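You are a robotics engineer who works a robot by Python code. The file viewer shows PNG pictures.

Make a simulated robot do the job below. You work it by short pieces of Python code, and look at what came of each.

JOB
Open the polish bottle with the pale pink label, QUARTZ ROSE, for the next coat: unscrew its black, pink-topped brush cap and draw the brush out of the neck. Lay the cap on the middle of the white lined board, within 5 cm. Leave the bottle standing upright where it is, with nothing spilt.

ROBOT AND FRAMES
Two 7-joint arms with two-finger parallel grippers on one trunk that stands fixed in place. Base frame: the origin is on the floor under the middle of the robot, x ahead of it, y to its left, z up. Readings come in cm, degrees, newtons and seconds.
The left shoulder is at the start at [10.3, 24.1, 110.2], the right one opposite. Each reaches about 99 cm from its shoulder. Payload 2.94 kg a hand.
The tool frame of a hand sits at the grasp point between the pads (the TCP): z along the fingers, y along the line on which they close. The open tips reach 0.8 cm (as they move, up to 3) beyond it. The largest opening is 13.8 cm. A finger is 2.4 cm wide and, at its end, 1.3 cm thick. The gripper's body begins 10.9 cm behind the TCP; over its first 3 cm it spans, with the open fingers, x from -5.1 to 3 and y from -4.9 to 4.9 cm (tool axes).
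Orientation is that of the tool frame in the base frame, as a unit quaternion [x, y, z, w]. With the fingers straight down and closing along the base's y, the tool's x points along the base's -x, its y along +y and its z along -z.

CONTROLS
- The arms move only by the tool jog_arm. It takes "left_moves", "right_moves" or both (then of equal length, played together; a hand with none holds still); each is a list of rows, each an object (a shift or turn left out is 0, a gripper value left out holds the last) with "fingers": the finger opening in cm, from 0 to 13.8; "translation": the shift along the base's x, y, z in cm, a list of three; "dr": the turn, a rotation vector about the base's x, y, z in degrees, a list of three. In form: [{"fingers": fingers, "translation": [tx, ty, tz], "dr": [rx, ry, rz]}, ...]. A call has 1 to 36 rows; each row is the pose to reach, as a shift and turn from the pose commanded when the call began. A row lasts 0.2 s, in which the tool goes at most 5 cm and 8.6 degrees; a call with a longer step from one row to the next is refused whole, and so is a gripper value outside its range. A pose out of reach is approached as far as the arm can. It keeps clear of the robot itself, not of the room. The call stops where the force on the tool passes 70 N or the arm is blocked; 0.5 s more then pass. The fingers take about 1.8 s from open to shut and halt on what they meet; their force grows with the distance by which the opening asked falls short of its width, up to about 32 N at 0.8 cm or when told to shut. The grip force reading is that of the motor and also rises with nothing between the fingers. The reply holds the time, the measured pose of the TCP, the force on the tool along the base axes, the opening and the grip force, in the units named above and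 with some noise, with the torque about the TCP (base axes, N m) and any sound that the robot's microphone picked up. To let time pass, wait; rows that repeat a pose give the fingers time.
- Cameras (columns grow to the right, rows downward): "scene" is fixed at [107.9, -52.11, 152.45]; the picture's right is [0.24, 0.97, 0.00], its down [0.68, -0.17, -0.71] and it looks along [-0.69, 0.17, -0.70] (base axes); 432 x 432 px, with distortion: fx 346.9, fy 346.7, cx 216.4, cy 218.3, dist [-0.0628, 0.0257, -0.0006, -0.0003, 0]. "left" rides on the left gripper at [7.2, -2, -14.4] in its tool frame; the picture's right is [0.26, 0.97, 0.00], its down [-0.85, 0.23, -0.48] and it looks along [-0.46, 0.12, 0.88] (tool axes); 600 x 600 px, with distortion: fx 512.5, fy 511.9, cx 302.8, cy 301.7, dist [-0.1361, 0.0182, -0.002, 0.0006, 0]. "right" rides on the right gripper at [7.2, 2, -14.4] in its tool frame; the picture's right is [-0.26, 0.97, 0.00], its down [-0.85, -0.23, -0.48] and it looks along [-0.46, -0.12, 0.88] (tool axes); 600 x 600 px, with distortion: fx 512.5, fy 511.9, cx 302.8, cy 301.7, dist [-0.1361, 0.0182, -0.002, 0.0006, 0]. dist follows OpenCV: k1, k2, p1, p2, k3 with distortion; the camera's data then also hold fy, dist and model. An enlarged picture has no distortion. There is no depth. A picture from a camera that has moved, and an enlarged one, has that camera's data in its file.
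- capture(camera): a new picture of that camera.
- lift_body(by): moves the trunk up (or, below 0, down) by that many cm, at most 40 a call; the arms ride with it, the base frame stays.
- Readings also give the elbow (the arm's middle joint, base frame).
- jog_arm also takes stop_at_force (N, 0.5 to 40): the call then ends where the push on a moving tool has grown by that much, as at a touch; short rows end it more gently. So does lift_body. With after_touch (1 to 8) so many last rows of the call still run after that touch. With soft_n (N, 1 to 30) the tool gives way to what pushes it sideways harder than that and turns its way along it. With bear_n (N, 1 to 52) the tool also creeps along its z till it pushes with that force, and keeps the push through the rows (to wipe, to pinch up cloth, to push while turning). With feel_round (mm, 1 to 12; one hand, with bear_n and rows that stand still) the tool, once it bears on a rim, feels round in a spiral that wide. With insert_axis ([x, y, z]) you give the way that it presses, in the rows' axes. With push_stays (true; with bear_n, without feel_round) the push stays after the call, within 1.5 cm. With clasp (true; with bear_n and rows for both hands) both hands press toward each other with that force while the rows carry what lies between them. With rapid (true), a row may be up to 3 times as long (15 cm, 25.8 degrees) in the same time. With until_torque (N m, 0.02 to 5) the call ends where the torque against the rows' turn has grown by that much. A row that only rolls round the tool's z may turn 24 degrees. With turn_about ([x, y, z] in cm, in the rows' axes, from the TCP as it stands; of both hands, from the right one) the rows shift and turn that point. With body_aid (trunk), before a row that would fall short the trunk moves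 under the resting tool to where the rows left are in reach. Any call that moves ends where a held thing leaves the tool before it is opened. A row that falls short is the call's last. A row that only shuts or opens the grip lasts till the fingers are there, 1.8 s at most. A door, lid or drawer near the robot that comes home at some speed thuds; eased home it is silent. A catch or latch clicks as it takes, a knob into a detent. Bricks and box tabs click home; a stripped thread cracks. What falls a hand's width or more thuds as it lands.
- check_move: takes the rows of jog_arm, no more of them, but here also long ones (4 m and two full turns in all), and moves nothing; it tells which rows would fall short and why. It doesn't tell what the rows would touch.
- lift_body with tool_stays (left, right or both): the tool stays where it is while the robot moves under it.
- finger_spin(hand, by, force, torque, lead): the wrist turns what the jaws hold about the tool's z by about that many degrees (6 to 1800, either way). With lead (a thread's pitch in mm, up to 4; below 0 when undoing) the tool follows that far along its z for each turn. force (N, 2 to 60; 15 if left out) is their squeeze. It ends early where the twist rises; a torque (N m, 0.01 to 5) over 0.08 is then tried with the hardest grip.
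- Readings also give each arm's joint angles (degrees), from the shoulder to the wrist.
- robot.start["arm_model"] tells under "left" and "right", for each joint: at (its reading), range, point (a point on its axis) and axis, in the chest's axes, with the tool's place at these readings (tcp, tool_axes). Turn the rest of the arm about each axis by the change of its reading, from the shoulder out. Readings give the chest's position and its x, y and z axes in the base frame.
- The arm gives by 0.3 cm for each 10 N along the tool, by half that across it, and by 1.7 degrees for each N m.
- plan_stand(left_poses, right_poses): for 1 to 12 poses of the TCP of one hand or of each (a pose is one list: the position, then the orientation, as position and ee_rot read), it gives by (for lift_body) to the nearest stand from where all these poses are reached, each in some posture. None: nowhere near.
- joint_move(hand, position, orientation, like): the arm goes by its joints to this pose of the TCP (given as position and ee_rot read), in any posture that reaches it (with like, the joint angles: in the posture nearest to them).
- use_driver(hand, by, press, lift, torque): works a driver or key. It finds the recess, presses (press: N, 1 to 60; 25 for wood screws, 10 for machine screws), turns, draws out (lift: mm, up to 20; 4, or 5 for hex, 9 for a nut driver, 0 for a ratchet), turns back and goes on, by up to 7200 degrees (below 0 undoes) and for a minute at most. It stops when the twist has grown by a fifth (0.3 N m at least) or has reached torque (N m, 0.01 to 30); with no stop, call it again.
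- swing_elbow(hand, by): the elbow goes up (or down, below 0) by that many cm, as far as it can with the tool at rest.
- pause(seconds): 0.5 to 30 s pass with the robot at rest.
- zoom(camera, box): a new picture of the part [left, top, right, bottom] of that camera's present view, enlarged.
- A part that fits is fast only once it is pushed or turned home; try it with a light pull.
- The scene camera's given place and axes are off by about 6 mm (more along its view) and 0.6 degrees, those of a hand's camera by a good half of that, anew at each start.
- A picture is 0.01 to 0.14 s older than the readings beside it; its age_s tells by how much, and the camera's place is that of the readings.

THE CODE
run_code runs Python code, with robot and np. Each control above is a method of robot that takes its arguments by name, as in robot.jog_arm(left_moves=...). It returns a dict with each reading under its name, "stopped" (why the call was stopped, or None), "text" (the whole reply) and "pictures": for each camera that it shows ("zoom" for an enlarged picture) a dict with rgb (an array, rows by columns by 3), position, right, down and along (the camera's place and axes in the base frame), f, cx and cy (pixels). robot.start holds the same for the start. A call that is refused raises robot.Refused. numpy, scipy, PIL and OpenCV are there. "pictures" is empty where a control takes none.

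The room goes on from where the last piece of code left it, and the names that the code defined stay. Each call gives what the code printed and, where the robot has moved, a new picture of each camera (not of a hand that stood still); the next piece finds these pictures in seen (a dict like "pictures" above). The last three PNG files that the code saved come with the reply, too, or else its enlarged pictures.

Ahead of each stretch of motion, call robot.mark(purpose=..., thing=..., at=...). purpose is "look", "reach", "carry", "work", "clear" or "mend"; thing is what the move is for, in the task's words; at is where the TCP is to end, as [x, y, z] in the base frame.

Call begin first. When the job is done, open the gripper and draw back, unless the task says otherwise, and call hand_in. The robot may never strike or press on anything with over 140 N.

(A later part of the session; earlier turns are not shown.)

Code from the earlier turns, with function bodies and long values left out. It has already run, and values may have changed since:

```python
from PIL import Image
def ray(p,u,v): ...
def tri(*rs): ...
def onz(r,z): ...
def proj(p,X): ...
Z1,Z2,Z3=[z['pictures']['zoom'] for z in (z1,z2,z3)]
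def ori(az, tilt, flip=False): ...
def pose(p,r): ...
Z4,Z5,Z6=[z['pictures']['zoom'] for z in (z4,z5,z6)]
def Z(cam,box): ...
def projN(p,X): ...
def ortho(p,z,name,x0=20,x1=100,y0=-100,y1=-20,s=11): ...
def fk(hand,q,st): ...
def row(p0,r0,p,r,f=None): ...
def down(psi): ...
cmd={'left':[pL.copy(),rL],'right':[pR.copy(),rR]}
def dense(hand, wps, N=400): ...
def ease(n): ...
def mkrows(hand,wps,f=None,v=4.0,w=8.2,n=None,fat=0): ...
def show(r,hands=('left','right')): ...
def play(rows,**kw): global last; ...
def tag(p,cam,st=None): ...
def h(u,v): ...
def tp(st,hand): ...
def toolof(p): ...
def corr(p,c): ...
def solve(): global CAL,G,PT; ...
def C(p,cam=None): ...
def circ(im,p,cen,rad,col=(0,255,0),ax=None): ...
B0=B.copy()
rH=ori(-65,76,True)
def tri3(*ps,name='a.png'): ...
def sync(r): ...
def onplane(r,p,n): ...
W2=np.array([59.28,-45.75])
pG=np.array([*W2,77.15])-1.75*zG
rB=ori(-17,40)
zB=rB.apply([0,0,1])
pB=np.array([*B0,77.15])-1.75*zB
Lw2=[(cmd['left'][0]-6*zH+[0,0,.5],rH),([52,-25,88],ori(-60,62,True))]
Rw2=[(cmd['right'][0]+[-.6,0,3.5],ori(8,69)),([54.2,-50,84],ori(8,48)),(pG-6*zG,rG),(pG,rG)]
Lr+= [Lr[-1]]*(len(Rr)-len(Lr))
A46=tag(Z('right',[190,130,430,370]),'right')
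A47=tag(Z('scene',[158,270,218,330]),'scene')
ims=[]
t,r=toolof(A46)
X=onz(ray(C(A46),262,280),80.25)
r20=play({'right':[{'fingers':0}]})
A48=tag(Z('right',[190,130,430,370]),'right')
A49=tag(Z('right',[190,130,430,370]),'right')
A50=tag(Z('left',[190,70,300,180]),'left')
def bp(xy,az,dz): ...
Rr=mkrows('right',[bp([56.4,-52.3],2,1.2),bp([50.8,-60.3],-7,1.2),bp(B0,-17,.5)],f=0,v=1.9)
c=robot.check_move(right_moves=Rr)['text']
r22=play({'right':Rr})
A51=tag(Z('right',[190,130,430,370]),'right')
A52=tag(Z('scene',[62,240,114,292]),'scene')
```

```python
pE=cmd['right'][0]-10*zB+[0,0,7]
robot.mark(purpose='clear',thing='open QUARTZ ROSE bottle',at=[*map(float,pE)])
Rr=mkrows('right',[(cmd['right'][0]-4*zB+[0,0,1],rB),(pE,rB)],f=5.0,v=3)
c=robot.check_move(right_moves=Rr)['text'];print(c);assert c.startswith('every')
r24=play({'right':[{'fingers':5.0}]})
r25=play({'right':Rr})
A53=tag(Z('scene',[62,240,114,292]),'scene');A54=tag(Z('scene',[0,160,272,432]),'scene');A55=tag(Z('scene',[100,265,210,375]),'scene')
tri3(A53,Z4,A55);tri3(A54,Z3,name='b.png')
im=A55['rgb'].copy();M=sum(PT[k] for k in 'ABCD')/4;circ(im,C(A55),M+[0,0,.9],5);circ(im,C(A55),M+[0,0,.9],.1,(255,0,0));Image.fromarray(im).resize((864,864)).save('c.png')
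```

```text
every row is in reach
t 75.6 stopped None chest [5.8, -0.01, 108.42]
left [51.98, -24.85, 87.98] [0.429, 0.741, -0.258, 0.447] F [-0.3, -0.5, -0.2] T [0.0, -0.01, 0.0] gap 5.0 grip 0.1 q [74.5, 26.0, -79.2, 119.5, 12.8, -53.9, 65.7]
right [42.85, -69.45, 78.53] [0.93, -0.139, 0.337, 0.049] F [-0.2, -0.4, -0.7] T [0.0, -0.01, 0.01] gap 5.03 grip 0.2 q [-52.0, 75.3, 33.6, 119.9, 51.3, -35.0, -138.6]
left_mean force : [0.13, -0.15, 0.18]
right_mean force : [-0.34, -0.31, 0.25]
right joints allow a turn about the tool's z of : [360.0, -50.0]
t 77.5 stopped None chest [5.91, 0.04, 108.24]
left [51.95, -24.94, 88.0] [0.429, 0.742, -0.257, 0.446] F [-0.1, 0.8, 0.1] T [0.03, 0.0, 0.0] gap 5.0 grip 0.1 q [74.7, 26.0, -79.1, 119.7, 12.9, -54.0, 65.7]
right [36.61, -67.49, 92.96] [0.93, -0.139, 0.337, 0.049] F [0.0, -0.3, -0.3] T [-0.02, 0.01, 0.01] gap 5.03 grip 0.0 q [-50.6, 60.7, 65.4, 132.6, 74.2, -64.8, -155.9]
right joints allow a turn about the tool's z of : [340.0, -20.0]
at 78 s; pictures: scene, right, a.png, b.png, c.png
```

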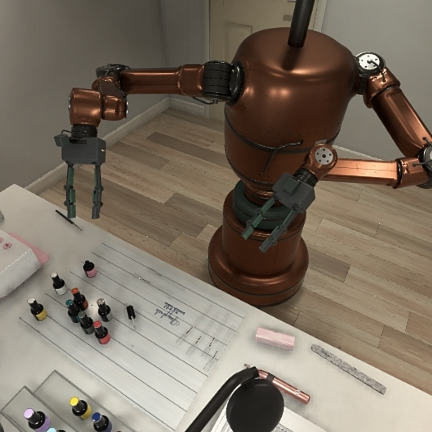

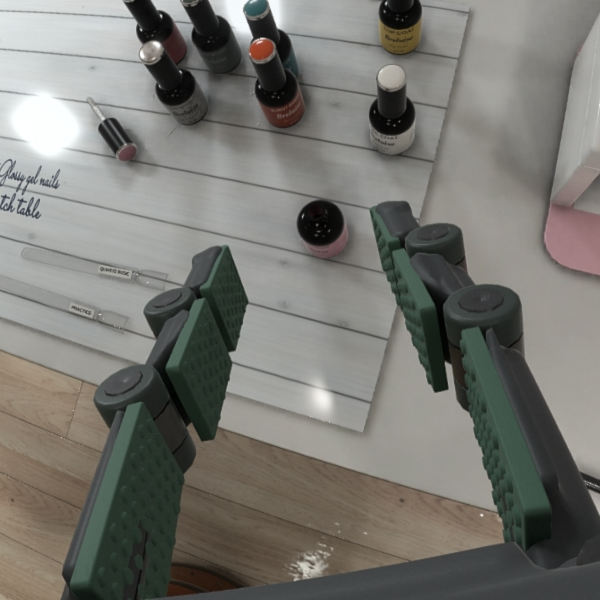

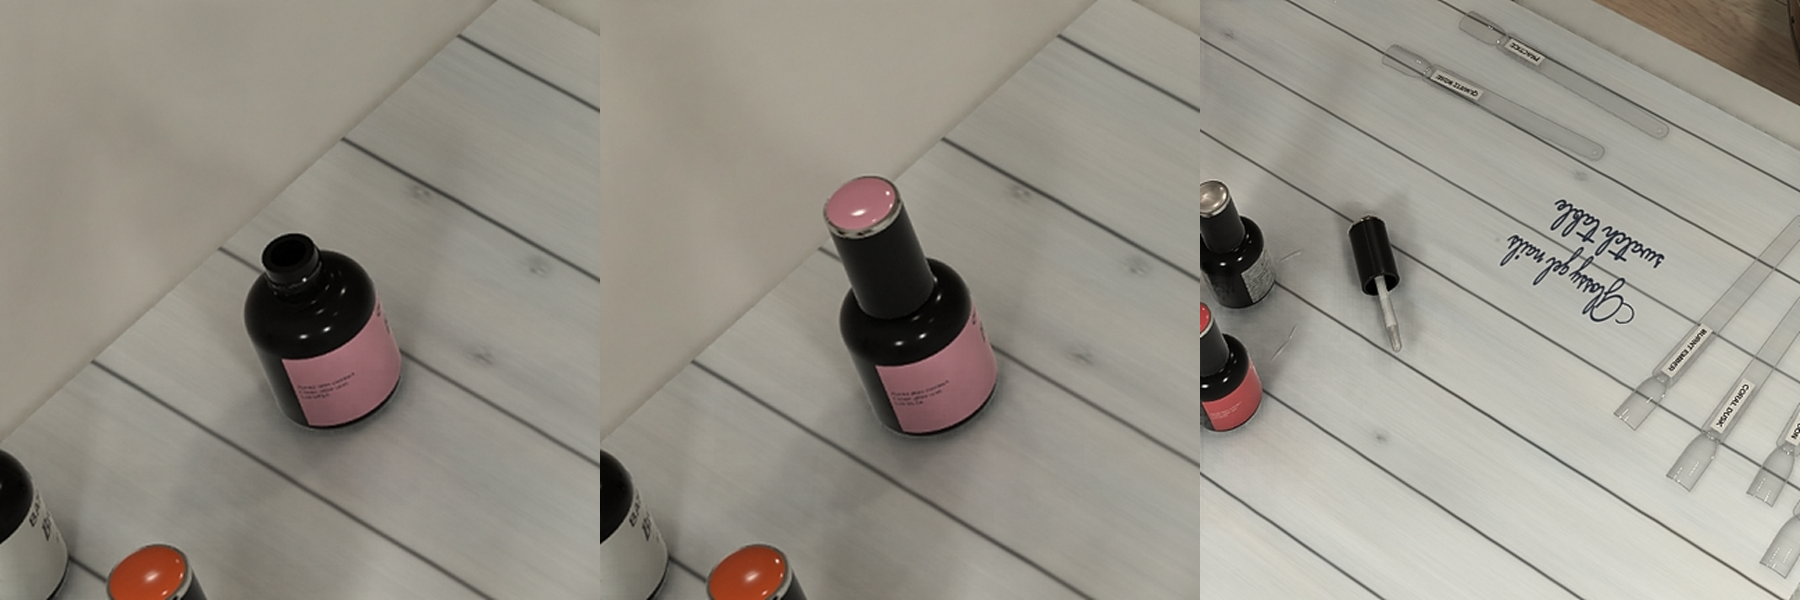

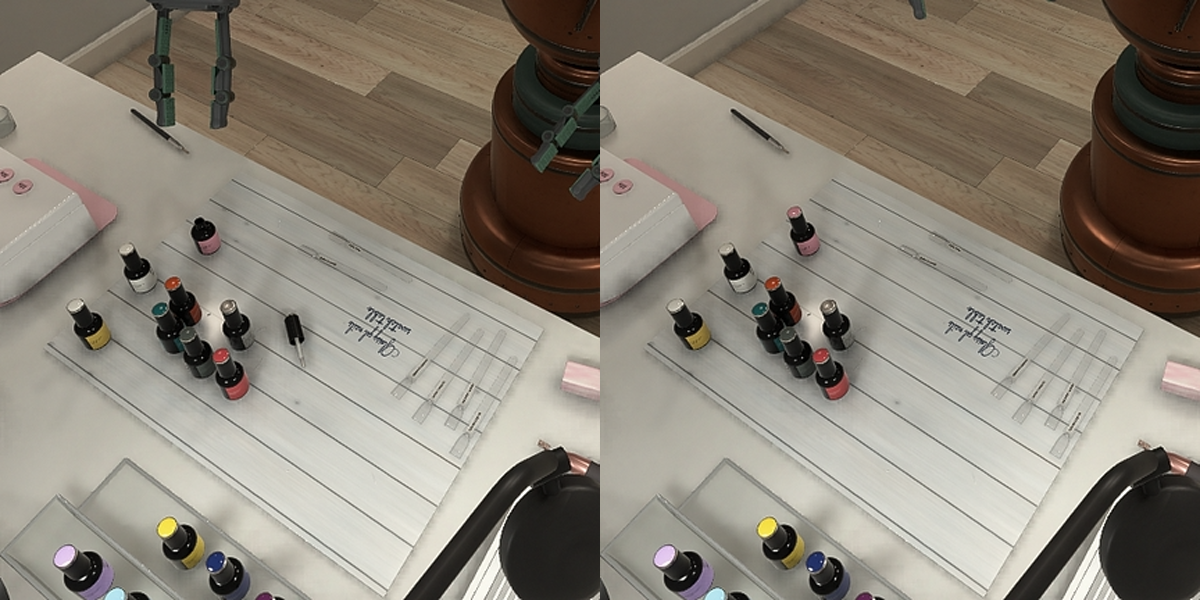

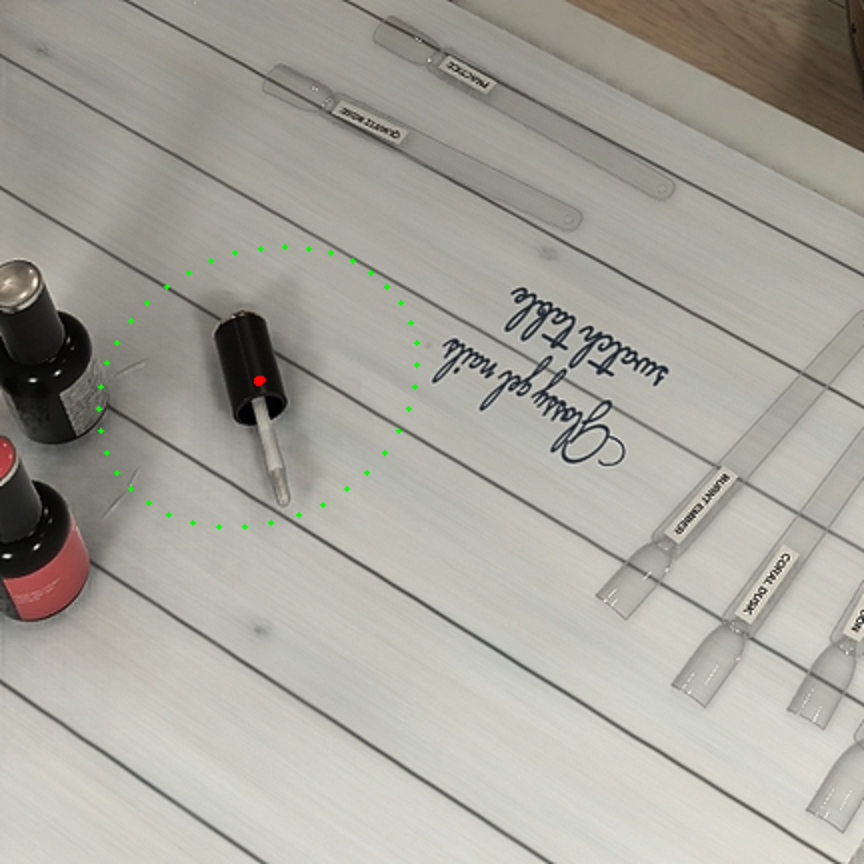

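Request:
hand_in()

```text
Handed in.
```

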